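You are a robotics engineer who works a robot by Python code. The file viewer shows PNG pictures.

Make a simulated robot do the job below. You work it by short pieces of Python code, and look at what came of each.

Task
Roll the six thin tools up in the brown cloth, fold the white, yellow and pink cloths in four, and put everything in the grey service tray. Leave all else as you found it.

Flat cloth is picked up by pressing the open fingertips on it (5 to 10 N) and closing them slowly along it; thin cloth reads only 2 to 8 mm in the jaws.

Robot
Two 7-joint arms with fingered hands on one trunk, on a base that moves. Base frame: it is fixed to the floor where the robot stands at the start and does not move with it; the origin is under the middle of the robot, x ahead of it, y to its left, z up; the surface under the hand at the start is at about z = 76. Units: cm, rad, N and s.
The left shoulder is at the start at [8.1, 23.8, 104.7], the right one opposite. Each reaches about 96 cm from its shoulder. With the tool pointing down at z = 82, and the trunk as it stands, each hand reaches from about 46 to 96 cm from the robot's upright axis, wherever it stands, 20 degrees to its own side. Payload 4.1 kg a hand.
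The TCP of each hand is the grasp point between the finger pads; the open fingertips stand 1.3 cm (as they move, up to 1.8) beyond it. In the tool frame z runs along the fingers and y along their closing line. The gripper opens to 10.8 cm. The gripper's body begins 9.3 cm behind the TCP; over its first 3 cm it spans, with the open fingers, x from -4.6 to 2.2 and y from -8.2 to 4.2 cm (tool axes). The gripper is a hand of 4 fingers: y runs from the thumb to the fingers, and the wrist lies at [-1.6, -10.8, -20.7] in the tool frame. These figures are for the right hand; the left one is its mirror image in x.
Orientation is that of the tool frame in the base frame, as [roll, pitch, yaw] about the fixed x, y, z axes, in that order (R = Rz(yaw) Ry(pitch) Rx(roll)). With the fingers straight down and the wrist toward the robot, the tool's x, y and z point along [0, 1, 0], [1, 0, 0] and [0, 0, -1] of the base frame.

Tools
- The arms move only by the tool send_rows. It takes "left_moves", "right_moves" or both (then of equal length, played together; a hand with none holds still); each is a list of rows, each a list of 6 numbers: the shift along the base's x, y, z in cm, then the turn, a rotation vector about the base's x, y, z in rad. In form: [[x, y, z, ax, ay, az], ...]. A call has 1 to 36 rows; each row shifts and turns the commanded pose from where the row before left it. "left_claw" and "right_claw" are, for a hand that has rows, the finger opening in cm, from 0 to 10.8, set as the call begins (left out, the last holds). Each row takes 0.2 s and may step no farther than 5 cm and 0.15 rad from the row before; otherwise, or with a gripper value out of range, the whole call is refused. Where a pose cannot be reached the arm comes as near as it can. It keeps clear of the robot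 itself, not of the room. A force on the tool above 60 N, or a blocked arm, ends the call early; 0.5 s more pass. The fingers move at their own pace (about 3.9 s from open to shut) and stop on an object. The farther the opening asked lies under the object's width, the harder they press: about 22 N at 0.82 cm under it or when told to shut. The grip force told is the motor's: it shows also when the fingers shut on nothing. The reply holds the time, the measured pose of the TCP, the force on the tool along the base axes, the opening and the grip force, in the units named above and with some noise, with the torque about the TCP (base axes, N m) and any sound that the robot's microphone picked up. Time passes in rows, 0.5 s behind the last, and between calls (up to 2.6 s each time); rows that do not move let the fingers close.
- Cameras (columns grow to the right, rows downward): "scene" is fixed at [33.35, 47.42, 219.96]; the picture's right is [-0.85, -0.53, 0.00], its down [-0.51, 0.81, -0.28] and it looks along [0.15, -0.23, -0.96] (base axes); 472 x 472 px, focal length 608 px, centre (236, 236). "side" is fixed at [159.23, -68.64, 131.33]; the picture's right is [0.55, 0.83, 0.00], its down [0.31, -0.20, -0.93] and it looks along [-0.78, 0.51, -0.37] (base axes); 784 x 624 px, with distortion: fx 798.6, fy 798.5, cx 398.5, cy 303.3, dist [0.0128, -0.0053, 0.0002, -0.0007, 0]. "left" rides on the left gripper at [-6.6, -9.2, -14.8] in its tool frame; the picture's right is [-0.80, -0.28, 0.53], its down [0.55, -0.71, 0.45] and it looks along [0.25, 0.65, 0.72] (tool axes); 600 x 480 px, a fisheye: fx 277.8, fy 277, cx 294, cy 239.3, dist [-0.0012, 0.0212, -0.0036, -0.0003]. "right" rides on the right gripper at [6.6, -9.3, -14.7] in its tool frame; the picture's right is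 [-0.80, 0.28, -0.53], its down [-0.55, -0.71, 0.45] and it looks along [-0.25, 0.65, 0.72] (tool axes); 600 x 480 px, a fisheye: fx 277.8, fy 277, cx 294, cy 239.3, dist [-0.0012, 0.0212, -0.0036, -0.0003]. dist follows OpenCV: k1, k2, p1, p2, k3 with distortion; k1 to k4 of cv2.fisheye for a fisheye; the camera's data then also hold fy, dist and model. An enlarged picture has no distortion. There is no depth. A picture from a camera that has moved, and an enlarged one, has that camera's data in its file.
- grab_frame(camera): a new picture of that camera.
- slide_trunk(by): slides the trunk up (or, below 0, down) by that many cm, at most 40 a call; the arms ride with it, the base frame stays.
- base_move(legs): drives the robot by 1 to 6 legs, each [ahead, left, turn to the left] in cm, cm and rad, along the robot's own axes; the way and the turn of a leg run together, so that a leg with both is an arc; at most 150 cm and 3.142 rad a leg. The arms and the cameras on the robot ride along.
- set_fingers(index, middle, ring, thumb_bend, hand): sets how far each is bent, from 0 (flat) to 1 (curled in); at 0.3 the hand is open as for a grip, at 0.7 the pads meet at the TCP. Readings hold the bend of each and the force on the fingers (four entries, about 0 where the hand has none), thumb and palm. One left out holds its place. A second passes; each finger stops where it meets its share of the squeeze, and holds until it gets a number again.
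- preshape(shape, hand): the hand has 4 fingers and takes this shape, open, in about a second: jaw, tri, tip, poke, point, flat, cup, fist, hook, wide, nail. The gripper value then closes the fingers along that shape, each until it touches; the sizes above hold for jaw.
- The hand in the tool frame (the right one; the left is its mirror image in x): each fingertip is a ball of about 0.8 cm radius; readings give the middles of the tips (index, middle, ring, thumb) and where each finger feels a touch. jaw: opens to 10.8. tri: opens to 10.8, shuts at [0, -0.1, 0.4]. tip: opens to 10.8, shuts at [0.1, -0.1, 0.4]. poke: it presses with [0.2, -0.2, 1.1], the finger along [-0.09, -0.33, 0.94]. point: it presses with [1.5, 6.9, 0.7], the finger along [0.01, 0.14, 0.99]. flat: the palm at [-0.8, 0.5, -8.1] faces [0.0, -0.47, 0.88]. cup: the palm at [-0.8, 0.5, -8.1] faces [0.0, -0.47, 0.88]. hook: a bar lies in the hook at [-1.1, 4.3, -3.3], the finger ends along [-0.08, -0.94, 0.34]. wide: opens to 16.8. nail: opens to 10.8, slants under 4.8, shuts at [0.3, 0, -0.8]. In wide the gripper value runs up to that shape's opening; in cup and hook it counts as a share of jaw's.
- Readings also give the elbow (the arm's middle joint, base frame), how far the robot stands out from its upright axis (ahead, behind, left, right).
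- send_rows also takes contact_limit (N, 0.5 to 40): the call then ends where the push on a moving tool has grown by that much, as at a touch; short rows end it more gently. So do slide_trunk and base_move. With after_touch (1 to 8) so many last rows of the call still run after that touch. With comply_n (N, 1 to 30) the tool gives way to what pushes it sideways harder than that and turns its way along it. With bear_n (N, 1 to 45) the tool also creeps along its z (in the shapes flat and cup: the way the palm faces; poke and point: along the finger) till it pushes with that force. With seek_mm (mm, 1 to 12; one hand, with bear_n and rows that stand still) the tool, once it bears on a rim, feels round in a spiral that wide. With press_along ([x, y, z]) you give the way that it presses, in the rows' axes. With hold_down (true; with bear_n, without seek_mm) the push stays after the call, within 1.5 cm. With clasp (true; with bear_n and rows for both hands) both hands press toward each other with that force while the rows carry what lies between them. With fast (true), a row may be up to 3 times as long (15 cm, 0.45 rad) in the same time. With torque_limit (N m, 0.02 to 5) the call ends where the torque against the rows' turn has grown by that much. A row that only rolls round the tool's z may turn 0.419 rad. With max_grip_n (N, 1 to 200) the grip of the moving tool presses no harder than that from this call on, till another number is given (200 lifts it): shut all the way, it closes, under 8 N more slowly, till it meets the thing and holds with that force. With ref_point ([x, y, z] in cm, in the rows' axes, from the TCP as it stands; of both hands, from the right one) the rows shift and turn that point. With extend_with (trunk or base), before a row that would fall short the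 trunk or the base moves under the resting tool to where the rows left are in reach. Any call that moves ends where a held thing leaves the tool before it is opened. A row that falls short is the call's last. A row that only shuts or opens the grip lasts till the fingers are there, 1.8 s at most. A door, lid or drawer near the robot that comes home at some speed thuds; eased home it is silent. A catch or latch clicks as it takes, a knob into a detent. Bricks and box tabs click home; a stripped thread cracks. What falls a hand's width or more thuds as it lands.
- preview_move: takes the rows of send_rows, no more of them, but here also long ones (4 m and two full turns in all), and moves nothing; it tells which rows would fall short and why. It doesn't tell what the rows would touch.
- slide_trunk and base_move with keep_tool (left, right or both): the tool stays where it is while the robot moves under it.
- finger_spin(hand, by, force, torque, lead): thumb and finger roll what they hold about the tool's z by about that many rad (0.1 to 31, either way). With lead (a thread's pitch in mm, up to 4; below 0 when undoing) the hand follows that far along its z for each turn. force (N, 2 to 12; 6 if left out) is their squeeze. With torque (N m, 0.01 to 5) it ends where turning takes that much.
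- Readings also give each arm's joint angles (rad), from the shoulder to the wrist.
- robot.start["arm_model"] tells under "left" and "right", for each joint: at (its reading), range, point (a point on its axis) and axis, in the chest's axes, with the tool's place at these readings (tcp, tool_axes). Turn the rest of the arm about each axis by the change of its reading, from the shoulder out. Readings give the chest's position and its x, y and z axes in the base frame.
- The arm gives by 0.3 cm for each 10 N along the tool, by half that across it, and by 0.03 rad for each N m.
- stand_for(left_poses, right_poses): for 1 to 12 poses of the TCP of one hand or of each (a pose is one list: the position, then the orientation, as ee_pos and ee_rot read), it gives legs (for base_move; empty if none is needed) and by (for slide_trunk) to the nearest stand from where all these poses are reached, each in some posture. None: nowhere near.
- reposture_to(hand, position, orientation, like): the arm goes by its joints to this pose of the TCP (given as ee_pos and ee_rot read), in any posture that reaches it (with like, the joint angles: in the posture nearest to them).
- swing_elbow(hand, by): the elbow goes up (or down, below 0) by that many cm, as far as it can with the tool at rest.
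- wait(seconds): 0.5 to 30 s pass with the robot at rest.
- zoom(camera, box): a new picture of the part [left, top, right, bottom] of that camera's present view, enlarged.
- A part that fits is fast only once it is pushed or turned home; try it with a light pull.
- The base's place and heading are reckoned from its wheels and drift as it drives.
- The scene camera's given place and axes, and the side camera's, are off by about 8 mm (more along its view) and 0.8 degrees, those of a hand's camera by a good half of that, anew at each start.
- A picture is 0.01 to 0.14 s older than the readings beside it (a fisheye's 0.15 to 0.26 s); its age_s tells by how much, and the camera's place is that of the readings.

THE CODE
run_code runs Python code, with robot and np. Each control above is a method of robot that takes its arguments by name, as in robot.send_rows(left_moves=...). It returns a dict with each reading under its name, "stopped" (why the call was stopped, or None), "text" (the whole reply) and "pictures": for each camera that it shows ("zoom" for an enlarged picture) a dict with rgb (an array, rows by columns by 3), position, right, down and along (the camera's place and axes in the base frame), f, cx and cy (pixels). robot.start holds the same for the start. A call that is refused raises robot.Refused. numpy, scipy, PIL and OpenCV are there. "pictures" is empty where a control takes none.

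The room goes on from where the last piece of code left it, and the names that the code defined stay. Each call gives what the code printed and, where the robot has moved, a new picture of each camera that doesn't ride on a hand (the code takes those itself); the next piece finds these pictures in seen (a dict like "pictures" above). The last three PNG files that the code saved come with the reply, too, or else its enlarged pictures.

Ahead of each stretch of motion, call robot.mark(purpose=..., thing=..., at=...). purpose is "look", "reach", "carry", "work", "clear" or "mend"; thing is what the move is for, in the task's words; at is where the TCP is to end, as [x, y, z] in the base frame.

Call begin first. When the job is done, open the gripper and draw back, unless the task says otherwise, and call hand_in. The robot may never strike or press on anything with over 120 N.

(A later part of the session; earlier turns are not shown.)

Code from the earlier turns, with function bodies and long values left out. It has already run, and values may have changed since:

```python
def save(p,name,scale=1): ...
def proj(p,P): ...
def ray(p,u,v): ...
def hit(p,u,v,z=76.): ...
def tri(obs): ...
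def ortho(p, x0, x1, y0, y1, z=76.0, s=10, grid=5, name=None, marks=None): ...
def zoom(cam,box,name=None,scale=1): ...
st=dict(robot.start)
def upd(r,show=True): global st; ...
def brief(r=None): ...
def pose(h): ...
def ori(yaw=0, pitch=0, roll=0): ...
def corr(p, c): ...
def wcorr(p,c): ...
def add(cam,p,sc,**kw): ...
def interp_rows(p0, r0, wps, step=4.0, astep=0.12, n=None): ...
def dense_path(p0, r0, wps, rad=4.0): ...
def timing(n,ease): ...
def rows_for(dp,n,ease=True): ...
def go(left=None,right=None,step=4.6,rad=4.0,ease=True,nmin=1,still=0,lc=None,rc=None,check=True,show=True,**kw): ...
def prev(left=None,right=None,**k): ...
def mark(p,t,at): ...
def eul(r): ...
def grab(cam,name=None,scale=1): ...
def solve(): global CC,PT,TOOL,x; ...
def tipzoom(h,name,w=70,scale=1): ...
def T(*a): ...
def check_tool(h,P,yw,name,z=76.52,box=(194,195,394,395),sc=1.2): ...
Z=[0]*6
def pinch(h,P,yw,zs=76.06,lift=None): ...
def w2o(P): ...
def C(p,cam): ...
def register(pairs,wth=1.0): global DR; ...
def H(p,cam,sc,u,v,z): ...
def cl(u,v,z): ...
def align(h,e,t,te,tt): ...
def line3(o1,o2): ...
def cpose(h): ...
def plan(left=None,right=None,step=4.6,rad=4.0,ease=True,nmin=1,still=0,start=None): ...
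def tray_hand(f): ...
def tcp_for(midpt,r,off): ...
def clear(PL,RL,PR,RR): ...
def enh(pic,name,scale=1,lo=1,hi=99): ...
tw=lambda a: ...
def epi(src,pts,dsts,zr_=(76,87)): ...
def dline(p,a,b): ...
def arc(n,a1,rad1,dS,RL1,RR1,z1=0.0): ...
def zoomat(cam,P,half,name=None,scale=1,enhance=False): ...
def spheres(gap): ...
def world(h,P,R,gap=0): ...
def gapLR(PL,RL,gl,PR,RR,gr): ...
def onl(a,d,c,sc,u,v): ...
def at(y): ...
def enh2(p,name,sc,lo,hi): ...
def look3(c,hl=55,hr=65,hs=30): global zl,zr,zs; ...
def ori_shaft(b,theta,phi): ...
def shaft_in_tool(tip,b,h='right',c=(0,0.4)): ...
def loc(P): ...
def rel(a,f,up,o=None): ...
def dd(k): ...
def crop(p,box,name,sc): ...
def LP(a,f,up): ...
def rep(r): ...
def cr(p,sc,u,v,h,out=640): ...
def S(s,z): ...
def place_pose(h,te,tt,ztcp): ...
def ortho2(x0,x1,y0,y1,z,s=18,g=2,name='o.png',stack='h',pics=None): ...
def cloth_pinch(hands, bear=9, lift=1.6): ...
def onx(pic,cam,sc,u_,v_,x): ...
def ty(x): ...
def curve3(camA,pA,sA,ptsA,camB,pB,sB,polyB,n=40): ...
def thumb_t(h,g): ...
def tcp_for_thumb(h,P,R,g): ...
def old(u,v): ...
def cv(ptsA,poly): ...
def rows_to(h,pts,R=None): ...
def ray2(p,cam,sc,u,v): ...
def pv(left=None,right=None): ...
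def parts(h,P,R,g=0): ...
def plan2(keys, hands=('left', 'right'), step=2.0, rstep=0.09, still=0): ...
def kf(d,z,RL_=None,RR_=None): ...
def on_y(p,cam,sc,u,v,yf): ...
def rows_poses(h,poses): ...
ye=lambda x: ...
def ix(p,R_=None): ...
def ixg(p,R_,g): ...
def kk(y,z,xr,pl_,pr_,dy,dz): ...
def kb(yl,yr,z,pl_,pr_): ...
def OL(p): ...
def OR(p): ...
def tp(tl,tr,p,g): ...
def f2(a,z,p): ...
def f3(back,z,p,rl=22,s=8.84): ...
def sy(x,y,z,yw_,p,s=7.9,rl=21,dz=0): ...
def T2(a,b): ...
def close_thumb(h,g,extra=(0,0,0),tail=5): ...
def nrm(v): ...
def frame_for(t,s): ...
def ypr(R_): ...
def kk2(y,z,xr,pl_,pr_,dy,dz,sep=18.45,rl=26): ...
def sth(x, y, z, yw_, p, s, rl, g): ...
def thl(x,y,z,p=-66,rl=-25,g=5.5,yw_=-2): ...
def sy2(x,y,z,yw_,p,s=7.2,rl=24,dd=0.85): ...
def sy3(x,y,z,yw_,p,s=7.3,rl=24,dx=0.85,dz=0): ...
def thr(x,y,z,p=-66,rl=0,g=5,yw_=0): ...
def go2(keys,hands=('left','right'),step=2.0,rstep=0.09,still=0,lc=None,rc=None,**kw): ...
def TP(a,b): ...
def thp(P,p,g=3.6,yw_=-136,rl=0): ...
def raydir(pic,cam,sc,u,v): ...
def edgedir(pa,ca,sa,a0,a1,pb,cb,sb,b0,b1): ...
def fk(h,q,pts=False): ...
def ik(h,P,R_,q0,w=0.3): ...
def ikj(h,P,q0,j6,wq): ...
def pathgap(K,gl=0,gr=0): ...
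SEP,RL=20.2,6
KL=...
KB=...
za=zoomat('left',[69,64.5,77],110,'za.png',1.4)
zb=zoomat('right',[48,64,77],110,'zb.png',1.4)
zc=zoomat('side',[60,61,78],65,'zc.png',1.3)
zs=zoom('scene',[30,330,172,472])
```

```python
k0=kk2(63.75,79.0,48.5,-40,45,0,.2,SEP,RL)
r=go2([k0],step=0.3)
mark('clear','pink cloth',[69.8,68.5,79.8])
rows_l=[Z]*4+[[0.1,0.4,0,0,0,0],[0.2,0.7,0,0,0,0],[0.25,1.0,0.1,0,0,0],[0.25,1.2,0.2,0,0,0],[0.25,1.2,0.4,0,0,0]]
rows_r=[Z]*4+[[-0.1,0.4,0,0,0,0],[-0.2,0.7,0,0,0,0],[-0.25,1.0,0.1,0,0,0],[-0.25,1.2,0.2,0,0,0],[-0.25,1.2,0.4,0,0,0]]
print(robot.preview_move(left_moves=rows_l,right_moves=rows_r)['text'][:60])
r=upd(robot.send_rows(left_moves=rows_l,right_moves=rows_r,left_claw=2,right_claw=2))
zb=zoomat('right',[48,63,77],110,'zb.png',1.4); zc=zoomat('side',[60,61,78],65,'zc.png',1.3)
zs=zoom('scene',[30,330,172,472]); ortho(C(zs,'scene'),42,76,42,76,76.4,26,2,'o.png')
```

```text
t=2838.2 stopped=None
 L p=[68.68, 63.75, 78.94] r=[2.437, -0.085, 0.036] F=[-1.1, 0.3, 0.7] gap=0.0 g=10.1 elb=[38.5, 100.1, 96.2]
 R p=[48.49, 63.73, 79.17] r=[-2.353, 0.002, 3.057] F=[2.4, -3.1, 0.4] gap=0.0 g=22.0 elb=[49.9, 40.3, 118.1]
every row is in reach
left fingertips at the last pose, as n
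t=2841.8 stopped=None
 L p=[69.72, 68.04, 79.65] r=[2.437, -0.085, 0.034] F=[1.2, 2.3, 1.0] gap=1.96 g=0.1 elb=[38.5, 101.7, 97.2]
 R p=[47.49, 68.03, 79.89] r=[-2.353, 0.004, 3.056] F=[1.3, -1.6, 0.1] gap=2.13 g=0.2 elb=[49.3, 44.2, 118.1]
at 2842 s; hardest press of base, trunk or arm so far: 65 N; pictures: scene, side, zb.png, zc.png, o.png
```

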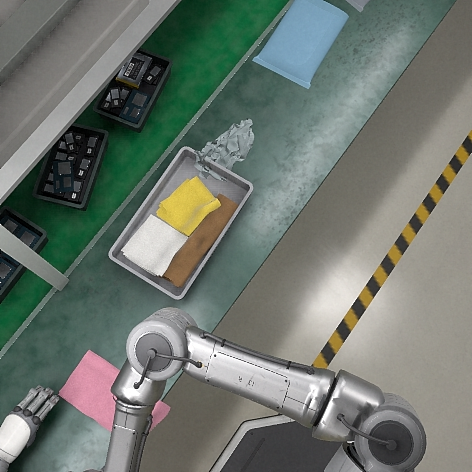

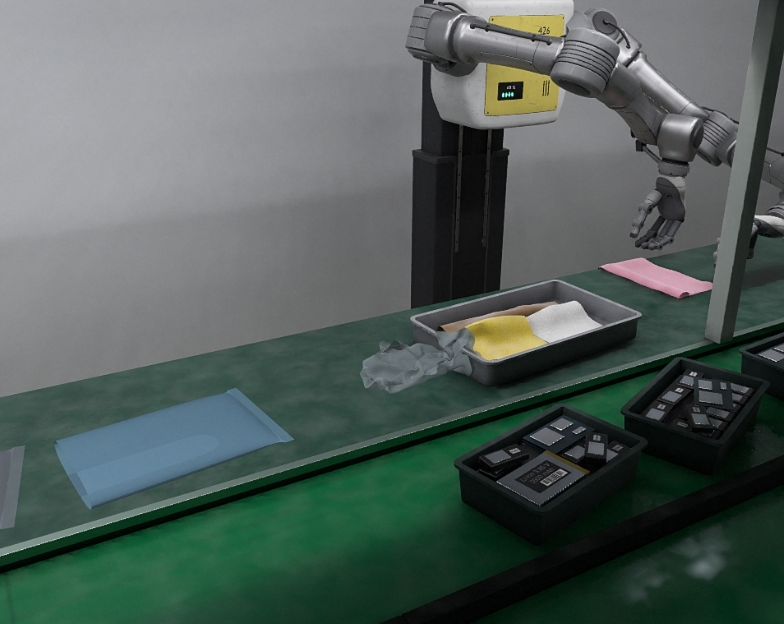

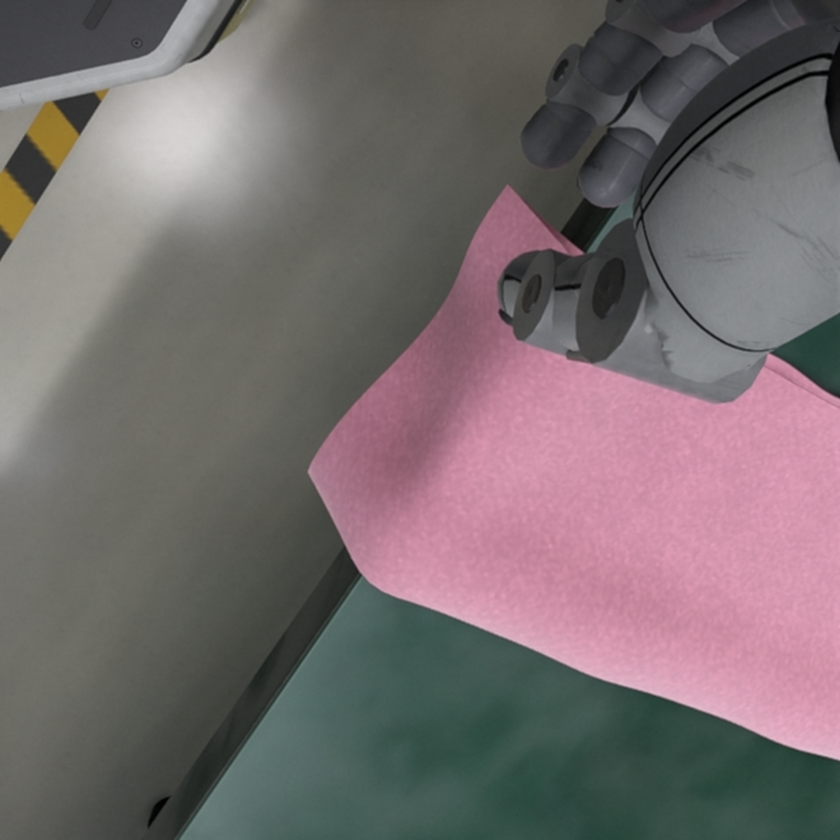

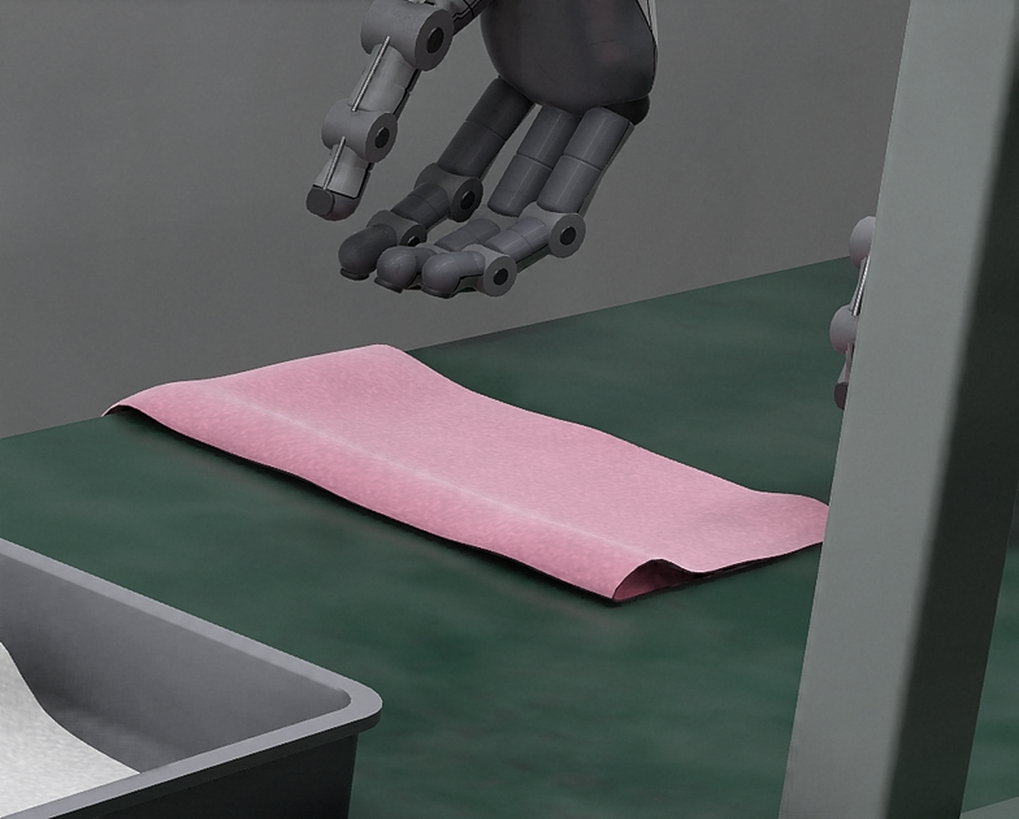

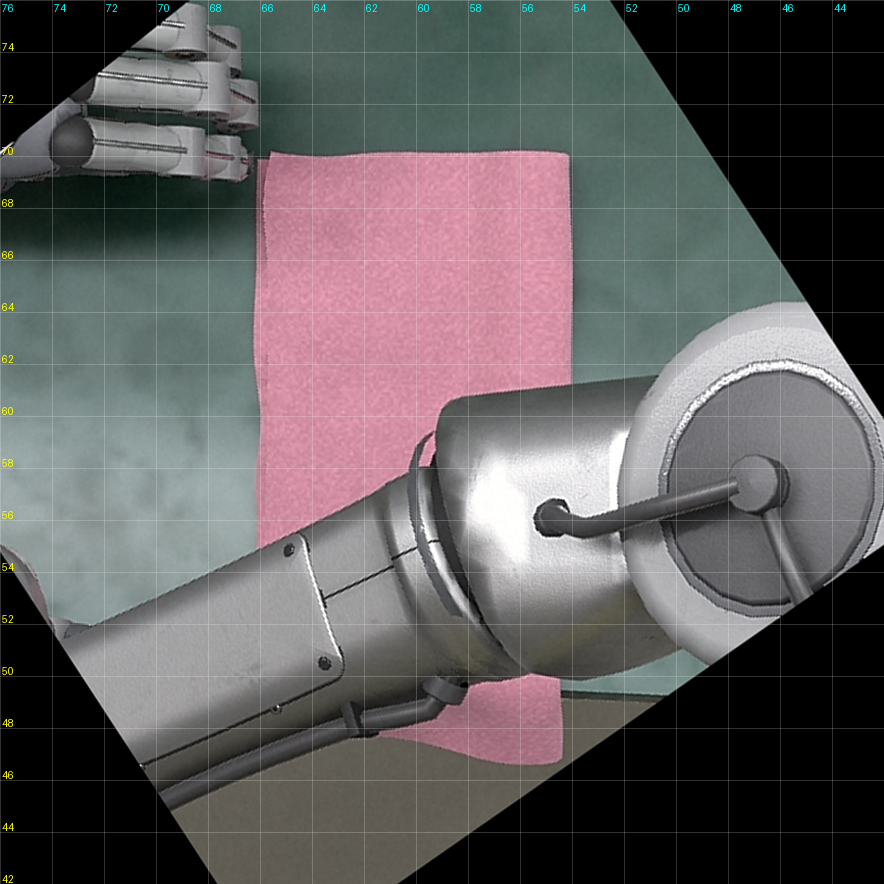

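```python
def ray_xy(pic,cam,sc,u,v):
    return [H(pic,cam,sc,u,v,z_).round(1).tolist() for z_ in (73,74,75)]
for uv in [(308,472),(370,388),(435,315),(470,245),(508,185)]: print(uv,ray_xy(zb,'right',1.4,*uv))
E=sth(42.5,60.2,72.2,-2,-80,7.4,25,5.5); print([e[0].round(1) for e in E])
K=[(([67,72,85],ori(-82,-40,3)),([43.5,67,83.5],ori(62,22,6))),
   (([56,75,87],ori(-52,-48,-8)),([40.5,59,82],ori(28,-25,15))),
   (([44.5,71,83],ori(-20,-66,-19)),([39.8,54.8,78],ori(5,-65,23))),E]
print(pathgap(K,5.5,5.5)); print(pv(left=[k[0] for k in K],right=[k[1] for k in K]))
print(st['left_joint angles'],st['right_joint angles'])
```

```text
(308, 472) [[47.1, 54.4, 73.0], [46.8, 55.1, 74.0], [46.6, 55.9, 75.0]]
(370, 388) [[47.4, 57.9, 73.0], [47.2, 58.5, 74.0], [46.9, 59.1, 75.0]]
(435, 315) [[48.0, 61.1, 73.0], [47.7, 61.6, 74.0], [47.5, 62.1, 75.0]]
(470, 245) [[47.8, 63.8, 73.0], [47.5, 64.1, 74.0], [47.3, 64.5, 75.0]]
(508, 185) [[47.9, 66.1, 73.0], [47.6, 66.4, 74.0], [47.3, 66.7, 75.0]]
[array([42.9, 63.7, 75.8]), array([42.6, 56.6, 75.8])]
(array([3.6, 7.1]), array([16.9, 24.1]))
every row is in reach
[0.668, 0.649, -0.609, 1.281, 2.203, -1.037, -1.529] [1.574, 0.129, -1.761, 1.73, 1.489, -1.232, 0.391]
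at 2842 s; hardest press of base, trunk or arm so far: 65 N; pictures: scene, side
```

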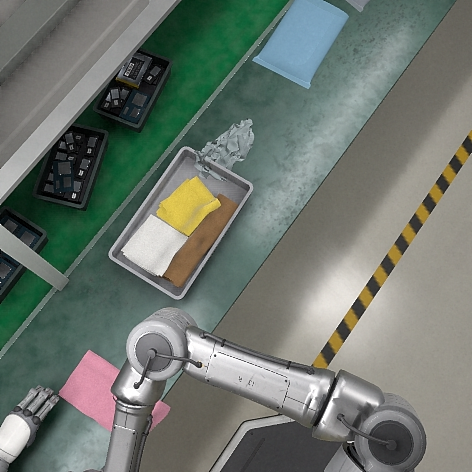

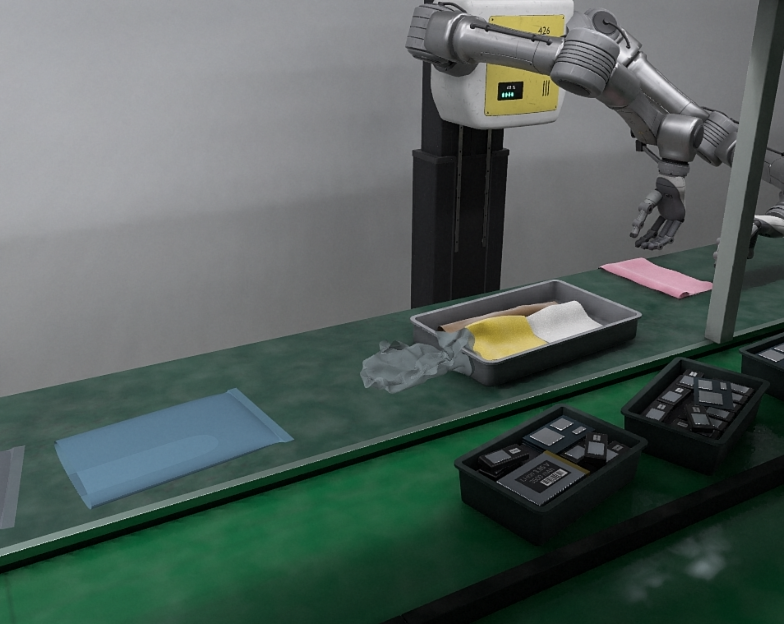

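```python
mark('reach','pink cloth',E[0][0])
r=go2(K,step=2.2,rstep=0.1,still=1,lc=5.5,rc=5.5)
za=zoomat('left',[48,61,74.5],100,'za.png',1.5); zb=zoomat('right',[48,60,74.5],100,'zb.png',1.5)
zs=zoom('scene',[30,330,172,472]); ortho(C(zs,'scene'),38,72,42,76,75,26,2,'o.png')
```

```text
t=2849.6 stopped=None
 L p=[42.9, 63.77, 75.81] r=[1.735, 0.078, 1.101] F=[4.9, 3.7, 1.3] gap=5.37 g=0.0 elb=[-5.8, 80.0, 85.1]
 R p=[42.61, 56.54, 75.8] r=[1.733, -0.074, 1.966] F=[0.7, -1.4, -3.0] gap=5.34 g=0.1 elb=[17.3, 19.2, 85.8]
at 2850 s; hardest press of base, trunk or arm so far: 65 N; pictures: scene, side, za.png, zb.png, o.png
```

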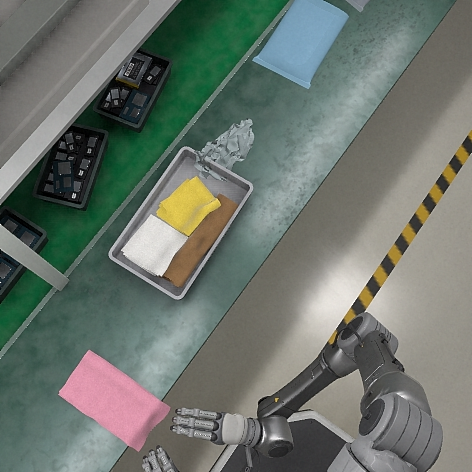

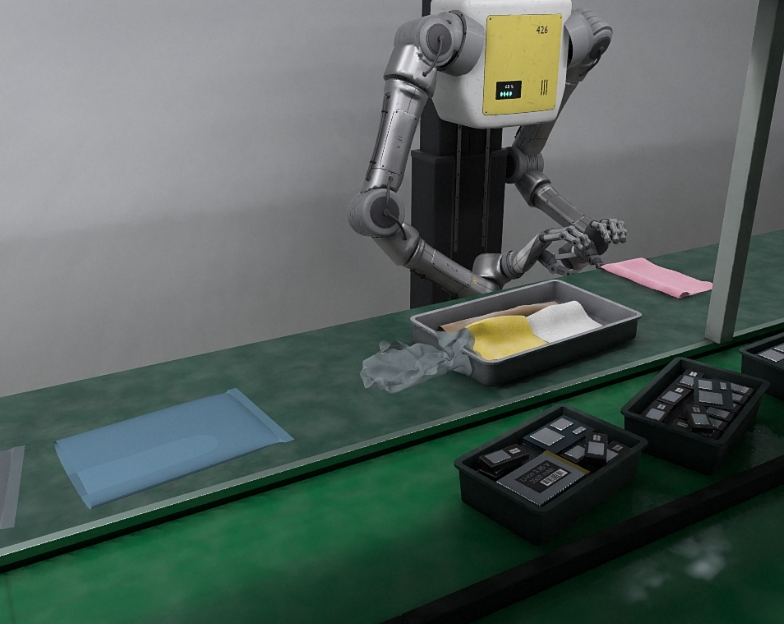

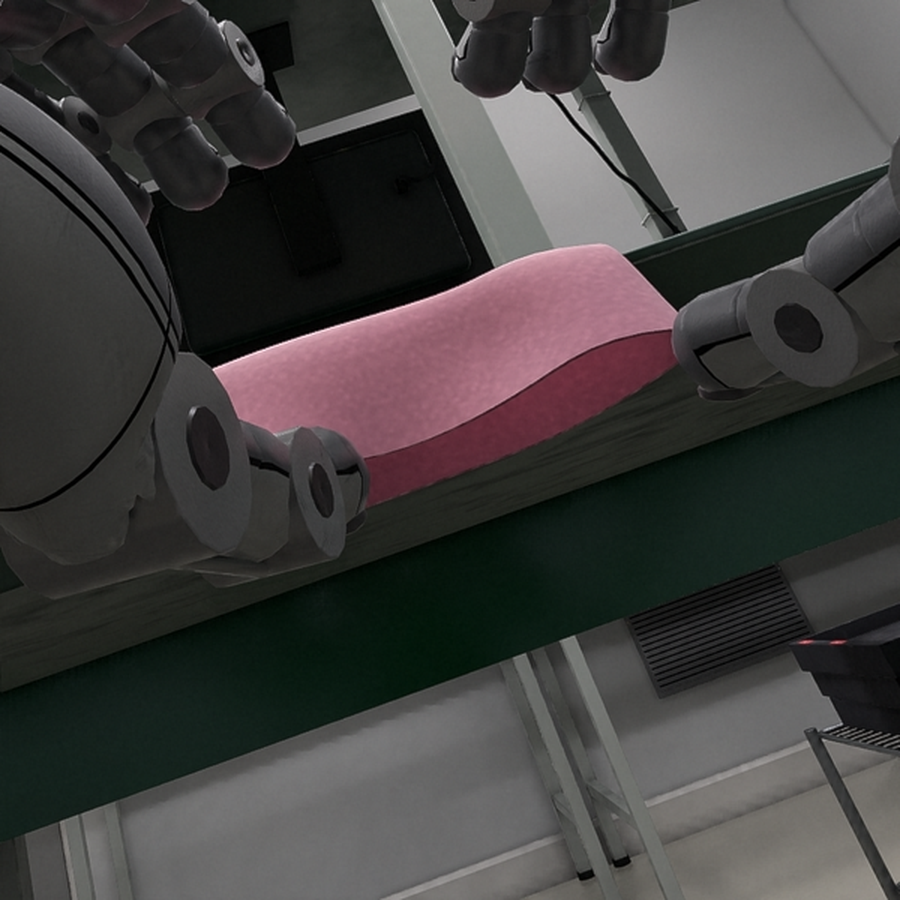

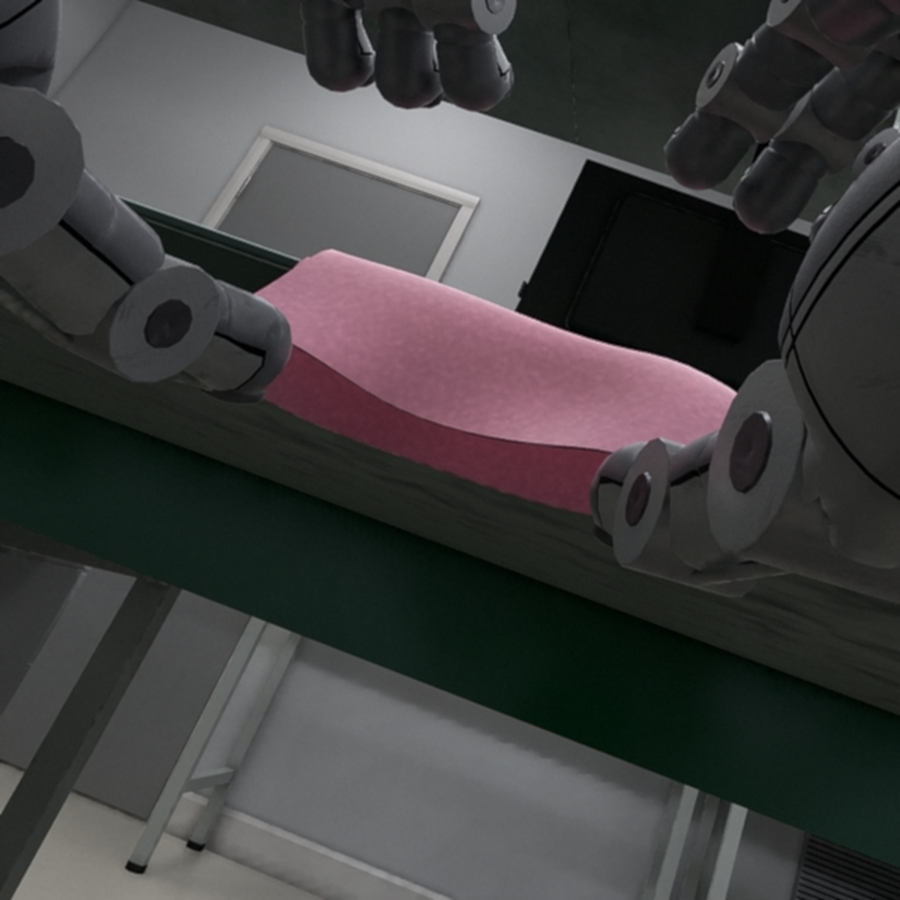

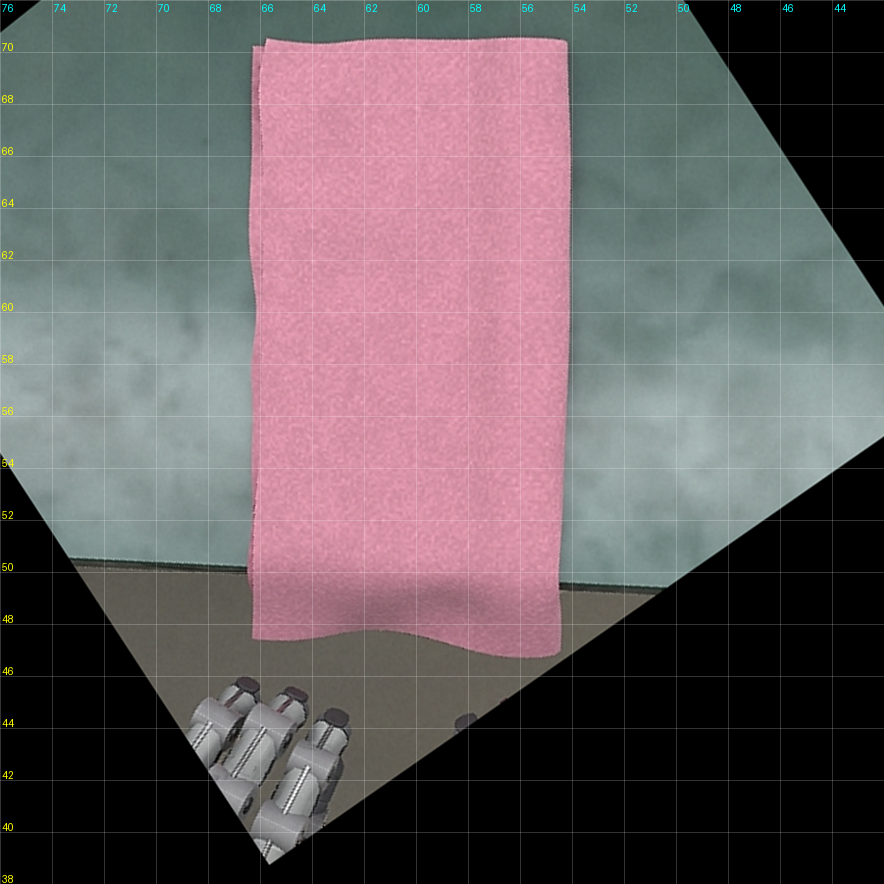

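```python
for uv in [(370,505),(520,447),(670,367)]: print('low',[onx(za,'left',1.5,*uv,x_).round(1).tolist() for x_ in (48.5,49.5)])
for uv in [(370,457),(500,400),(600,340),(670,331)]: print('lip',[onx(za,'left',1.5,*uv,x_).round(1).tolist() for x_ in (46.8,47.7)])
for uv in [(700,232),(850,177)]: print('top',onx(za,'left',1.5,*uv,49.2).round(1))
z1=zoomat('left',[48,57,73.5],45); enh(z1,'z1.png',1.5,1,98)
z2=zoomat('right',[48,63.5,73.5],45); enh(z2,'z2.png',1.5,1,98)
zc=zoomat('side',[48,58,75],25,'zc.png',1.1)
```

```text
low [[48.5, 62.6, 72.1], [49.5, 62.5, 72.2]]
low [[48.5, 59.0, 72.2], [49.5, 58.7, 72.3]]
low [[48.5, 55.0, 72.8], [49.5, 54.5, 72.9]]
lip [[46.8, 62.5, 72.8], [47.7, 62.4, 72.9]]
lip [[46.8, 59.4, 73.0], [47.7, 59.2, 73.2]]
lip [[46.8, 56.8, 73.5], [47.7, 56.5, 73.7]]
lip [[46.8, 55.3, 73.3], [47.7, 54.9, 73.4]]
top [49.2 52.2 75.7]
top [49.2 47.8 75.8]
at 2850 s; hardest press of base, trunk or arm so far: 65 N; pictures: z1.png, z2.png, zc.png
```

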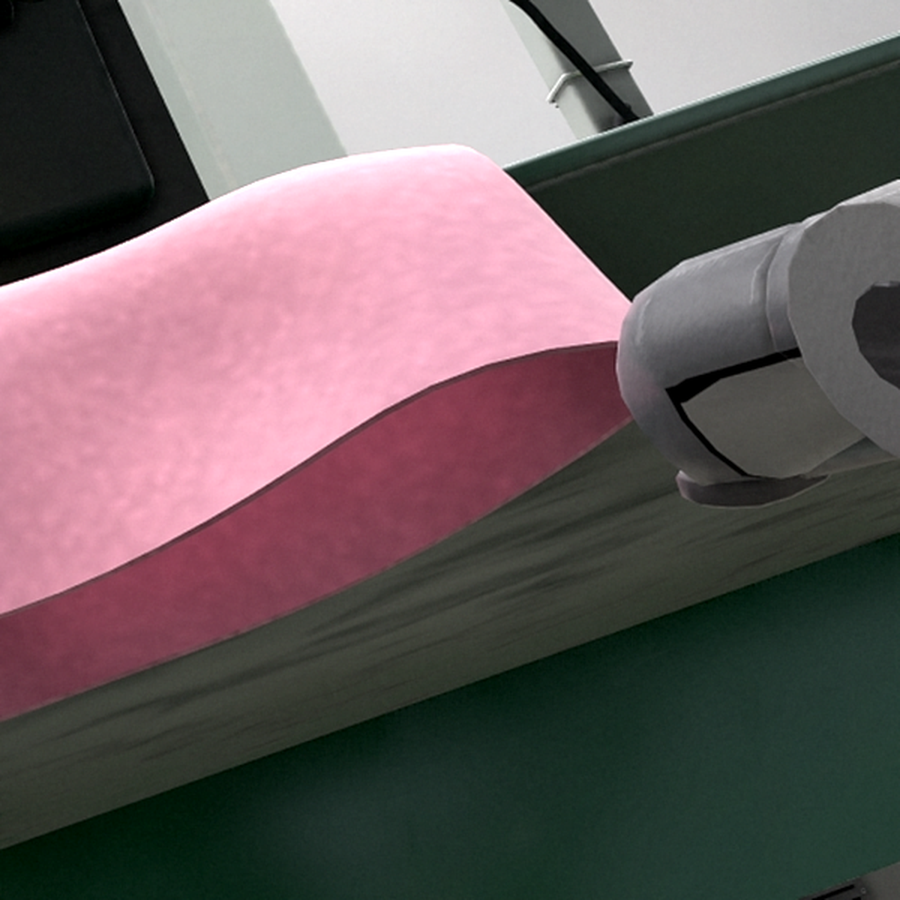

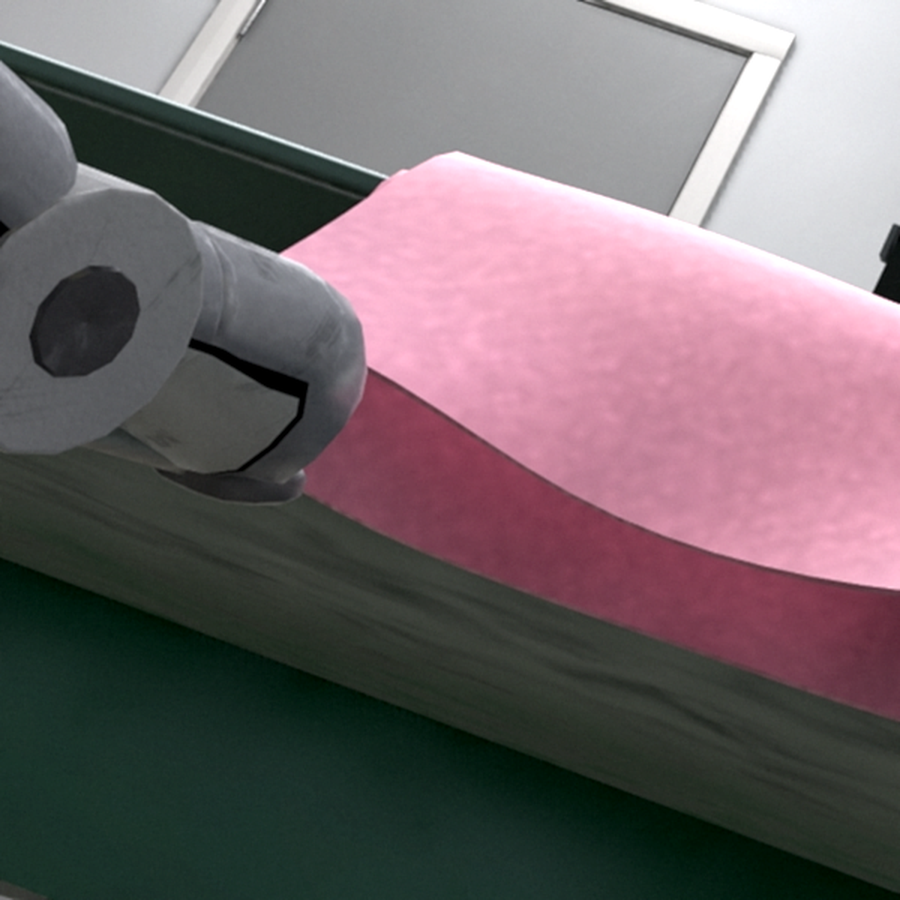

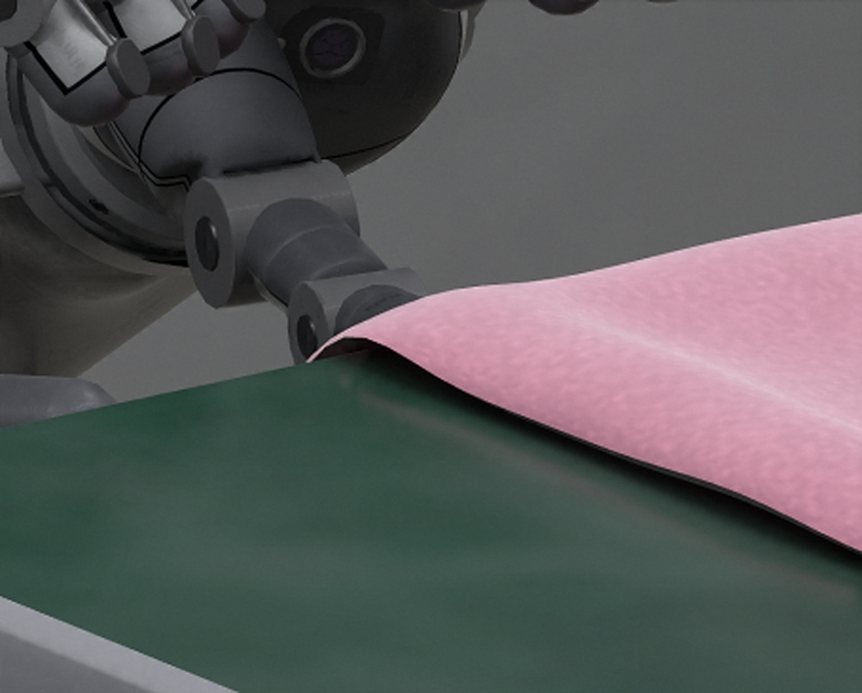

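```python
print('apron',[H(za,'left',1.5,u,v,72.8).round(1).tolist() for u,v in [(100,655),(450,528),(850,395)]],[H(zb,'right',1.5,u,v,72.8).round(1).tolist() for u,v in [(50,400),(450,550),(850,695)]])
z3=zoomat('left',[49.2,49,74],40); enh(z3,'z3.png',1.3,1,90)
z4=zoomat('right',[50.2,72,74],40); enh(z4,'z4.png',1.3,1,90)
print(za['position'],zb['position'])
```

```text
apron [[82.1, 75.0, 72.8], [79.1, 56.3, 72.8], [86.1, 30.0, 72.8]] [[85.2, 88.9, 72.8], [83.4, 64.4, 72.8], [78.5, 43.1, 72.8]]
[25.37 64.84 69.7 ] [25.14 56.9  69.55]
at 2850 s; hardest press of base, trunk or arm so far: 65 N; pictures: z3.png, z4.png
```

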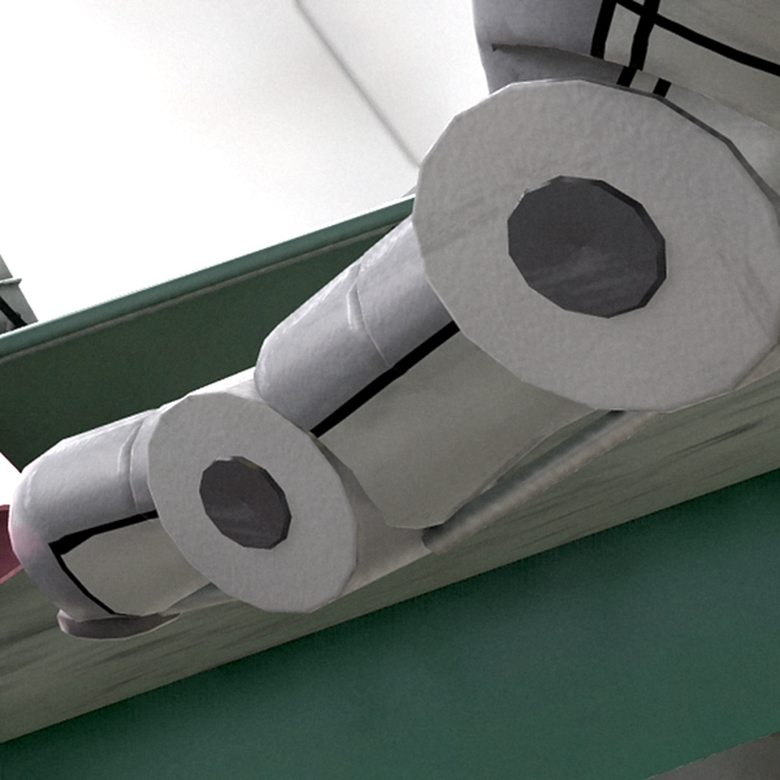

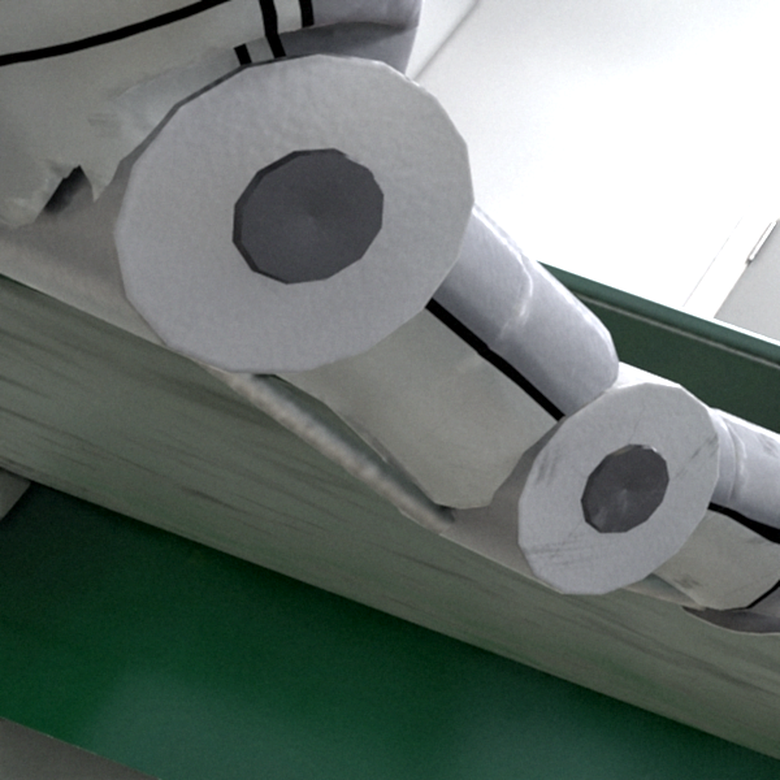

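```python
print(onx(z4,'right',1.3,60,300,50.6).round(1), onx(z4,'right',1.3,600,280,50.3).round(1))
f_=49.63; G7=6.8
S=lambda x,z,p=-80,g=G7: sth(x,60.25,z,-3.4,p,7.4,25,g)
K=[S(44.2,71.1),S(47,70.8),S(f_+0.9,70.9),S(f_+1.1,71.4),S(f_+1.0,71.9)]
print(pathgap(K,G7,G7))
mark('reach','pink cloth',K[-1][0][0])
r=go2(K,step=0.8,still=1,lc=G7,rc=G7)
for h in ('left','right'):
    P,R_=pose(h); print([(P+R_.apply(t)).round(1).tolist() for t in st[h+'_fingertips']],st[h+'_touch'] if h+'_touch' in r else None)
za=zoomat('left',[49,60,73],90,'za.png',1.5); zb=zoomat('right',[49,61,73],90,'zb.png',1.5)
```

```text
[50.6 77.5 73.1] [50.3 70.9 75.9]
(array([3.4, 6.9]), array([3.5, 7. ]))
t=2852.7 stopped=None
 L p=[51.15, 63.69, 76.21] r=[1.725, 0.074, 1.083] F=[4.7, 5.2, -0.5] gap=6.63 g=0.0 elb=[1.7, 82.6, 82.2]
 R p=[50.7, 56.91, 76.14] r=[1.73, -0.077, 1.945] F=[0.9, -1.3, -4.2] gap=6.68 g=0.1 elb=[21.5, 21.0, 86.1]
[[51.8, 62.7, 80.3], [52.7, 64.3, 80.2], [53.1, 66.1, 80.2], [50.9, 63.9, 72.0]] None
[[51.5, 57.8, 80.2], [52.1, 56.2, 80.0], [52.5, 54.3, 80.1], [50.5, 56.7, 72.0]] None
at 2853 s; hardest press of base, trunk or arm so far: 65 N; pictures: scene, side, za.png, zb.png
```

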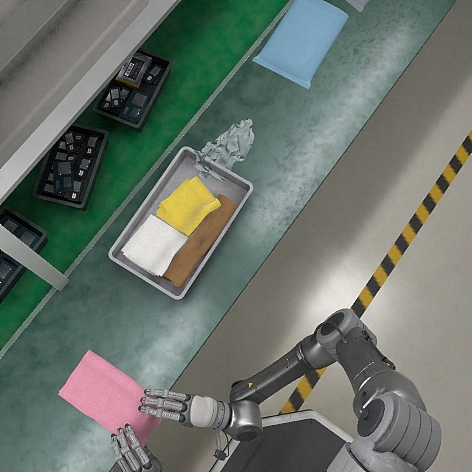

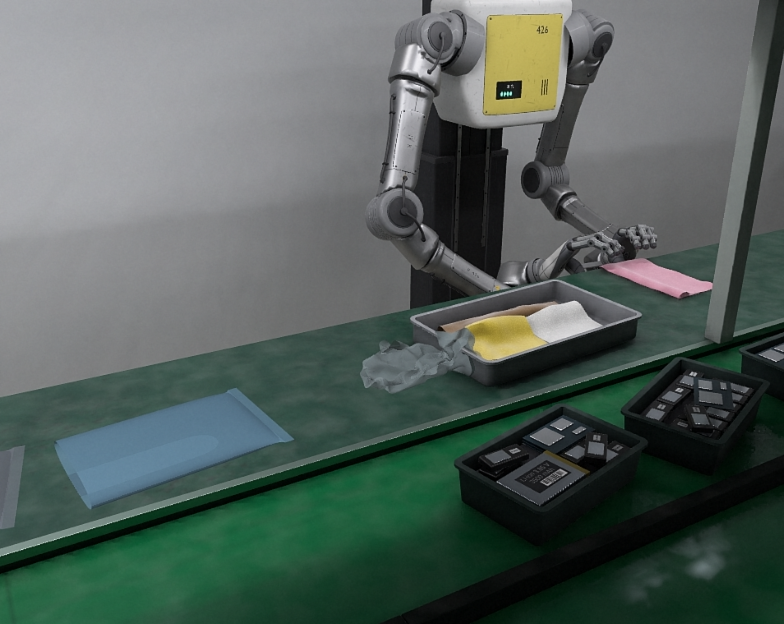

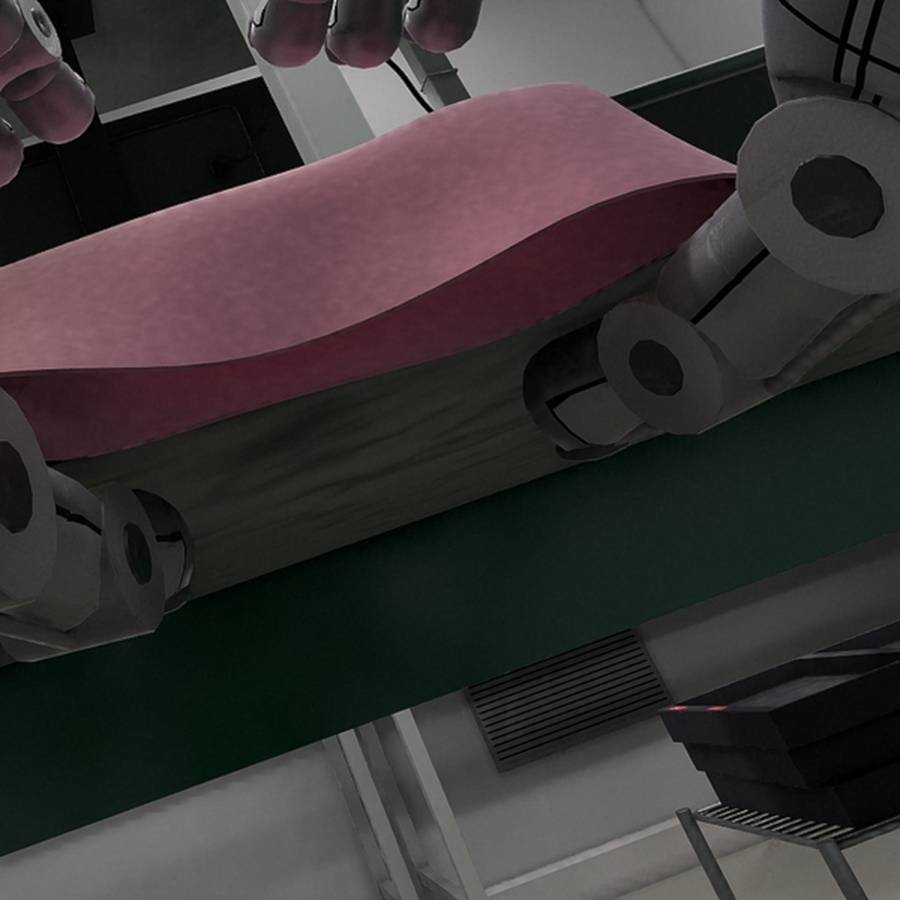

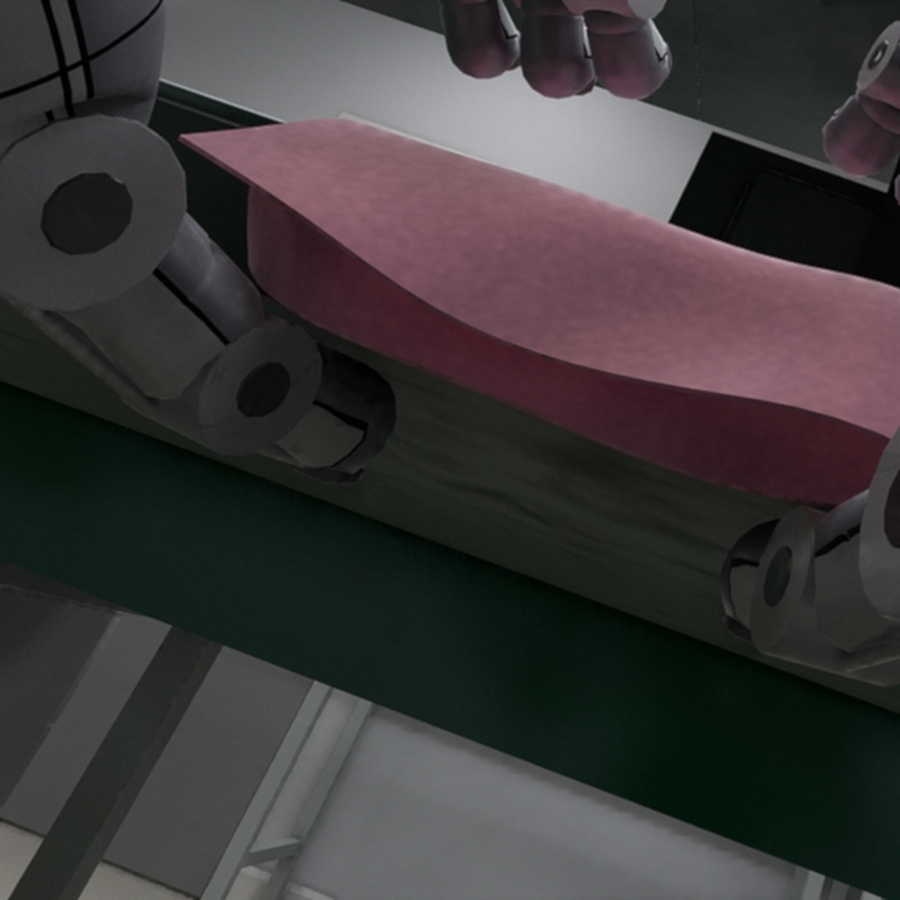

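```python
K=[S(f_+0.7,72.12),S(f_-0.1,72.2),S(f_-0.7,72.55),S(f_-1.1,73.1)]
mark('work','pink cloth',K[-1][0][0])
r=go2(K,step=0.35,still=1)
for h in ('left','right'):
    P,R_=pose(h); print([(P+R_.apply(t)).round(1).tolist() for t in st[h+'_fingertips']][3],r.get(h+'_touch'))
za=zoomat('left',[48.5,60,73.5],90,'za.png',1.5); zb=zoomat('right',[48.5,61,73.5],90,'zb.png',1.5)
```

```text
t=2855.0 stopped=None
 L p=[48.99, 63.68, 77.37] r=[1.731, 0.075, 1.079] F=[6.3, 3.9, 0.3] gap=6.63 g=0.0 elb=[-0.6, 83.3, 82.8]
 R p=[48.64, 56.75, 77.34] r=[1.729, -0.078, 1.945] F=[1.7, -1.4, -3.8] gap=6.72 g=0.1 elb=[20.4, 19.9, 86.2]
[48.7, 63.9, 73.1] None
[48.3, 56.5, 73.1] None
at 2855 s; hardest press of base, trunk or arm so far: 65 N; pictures: scene, side, za.png, zb.png
```

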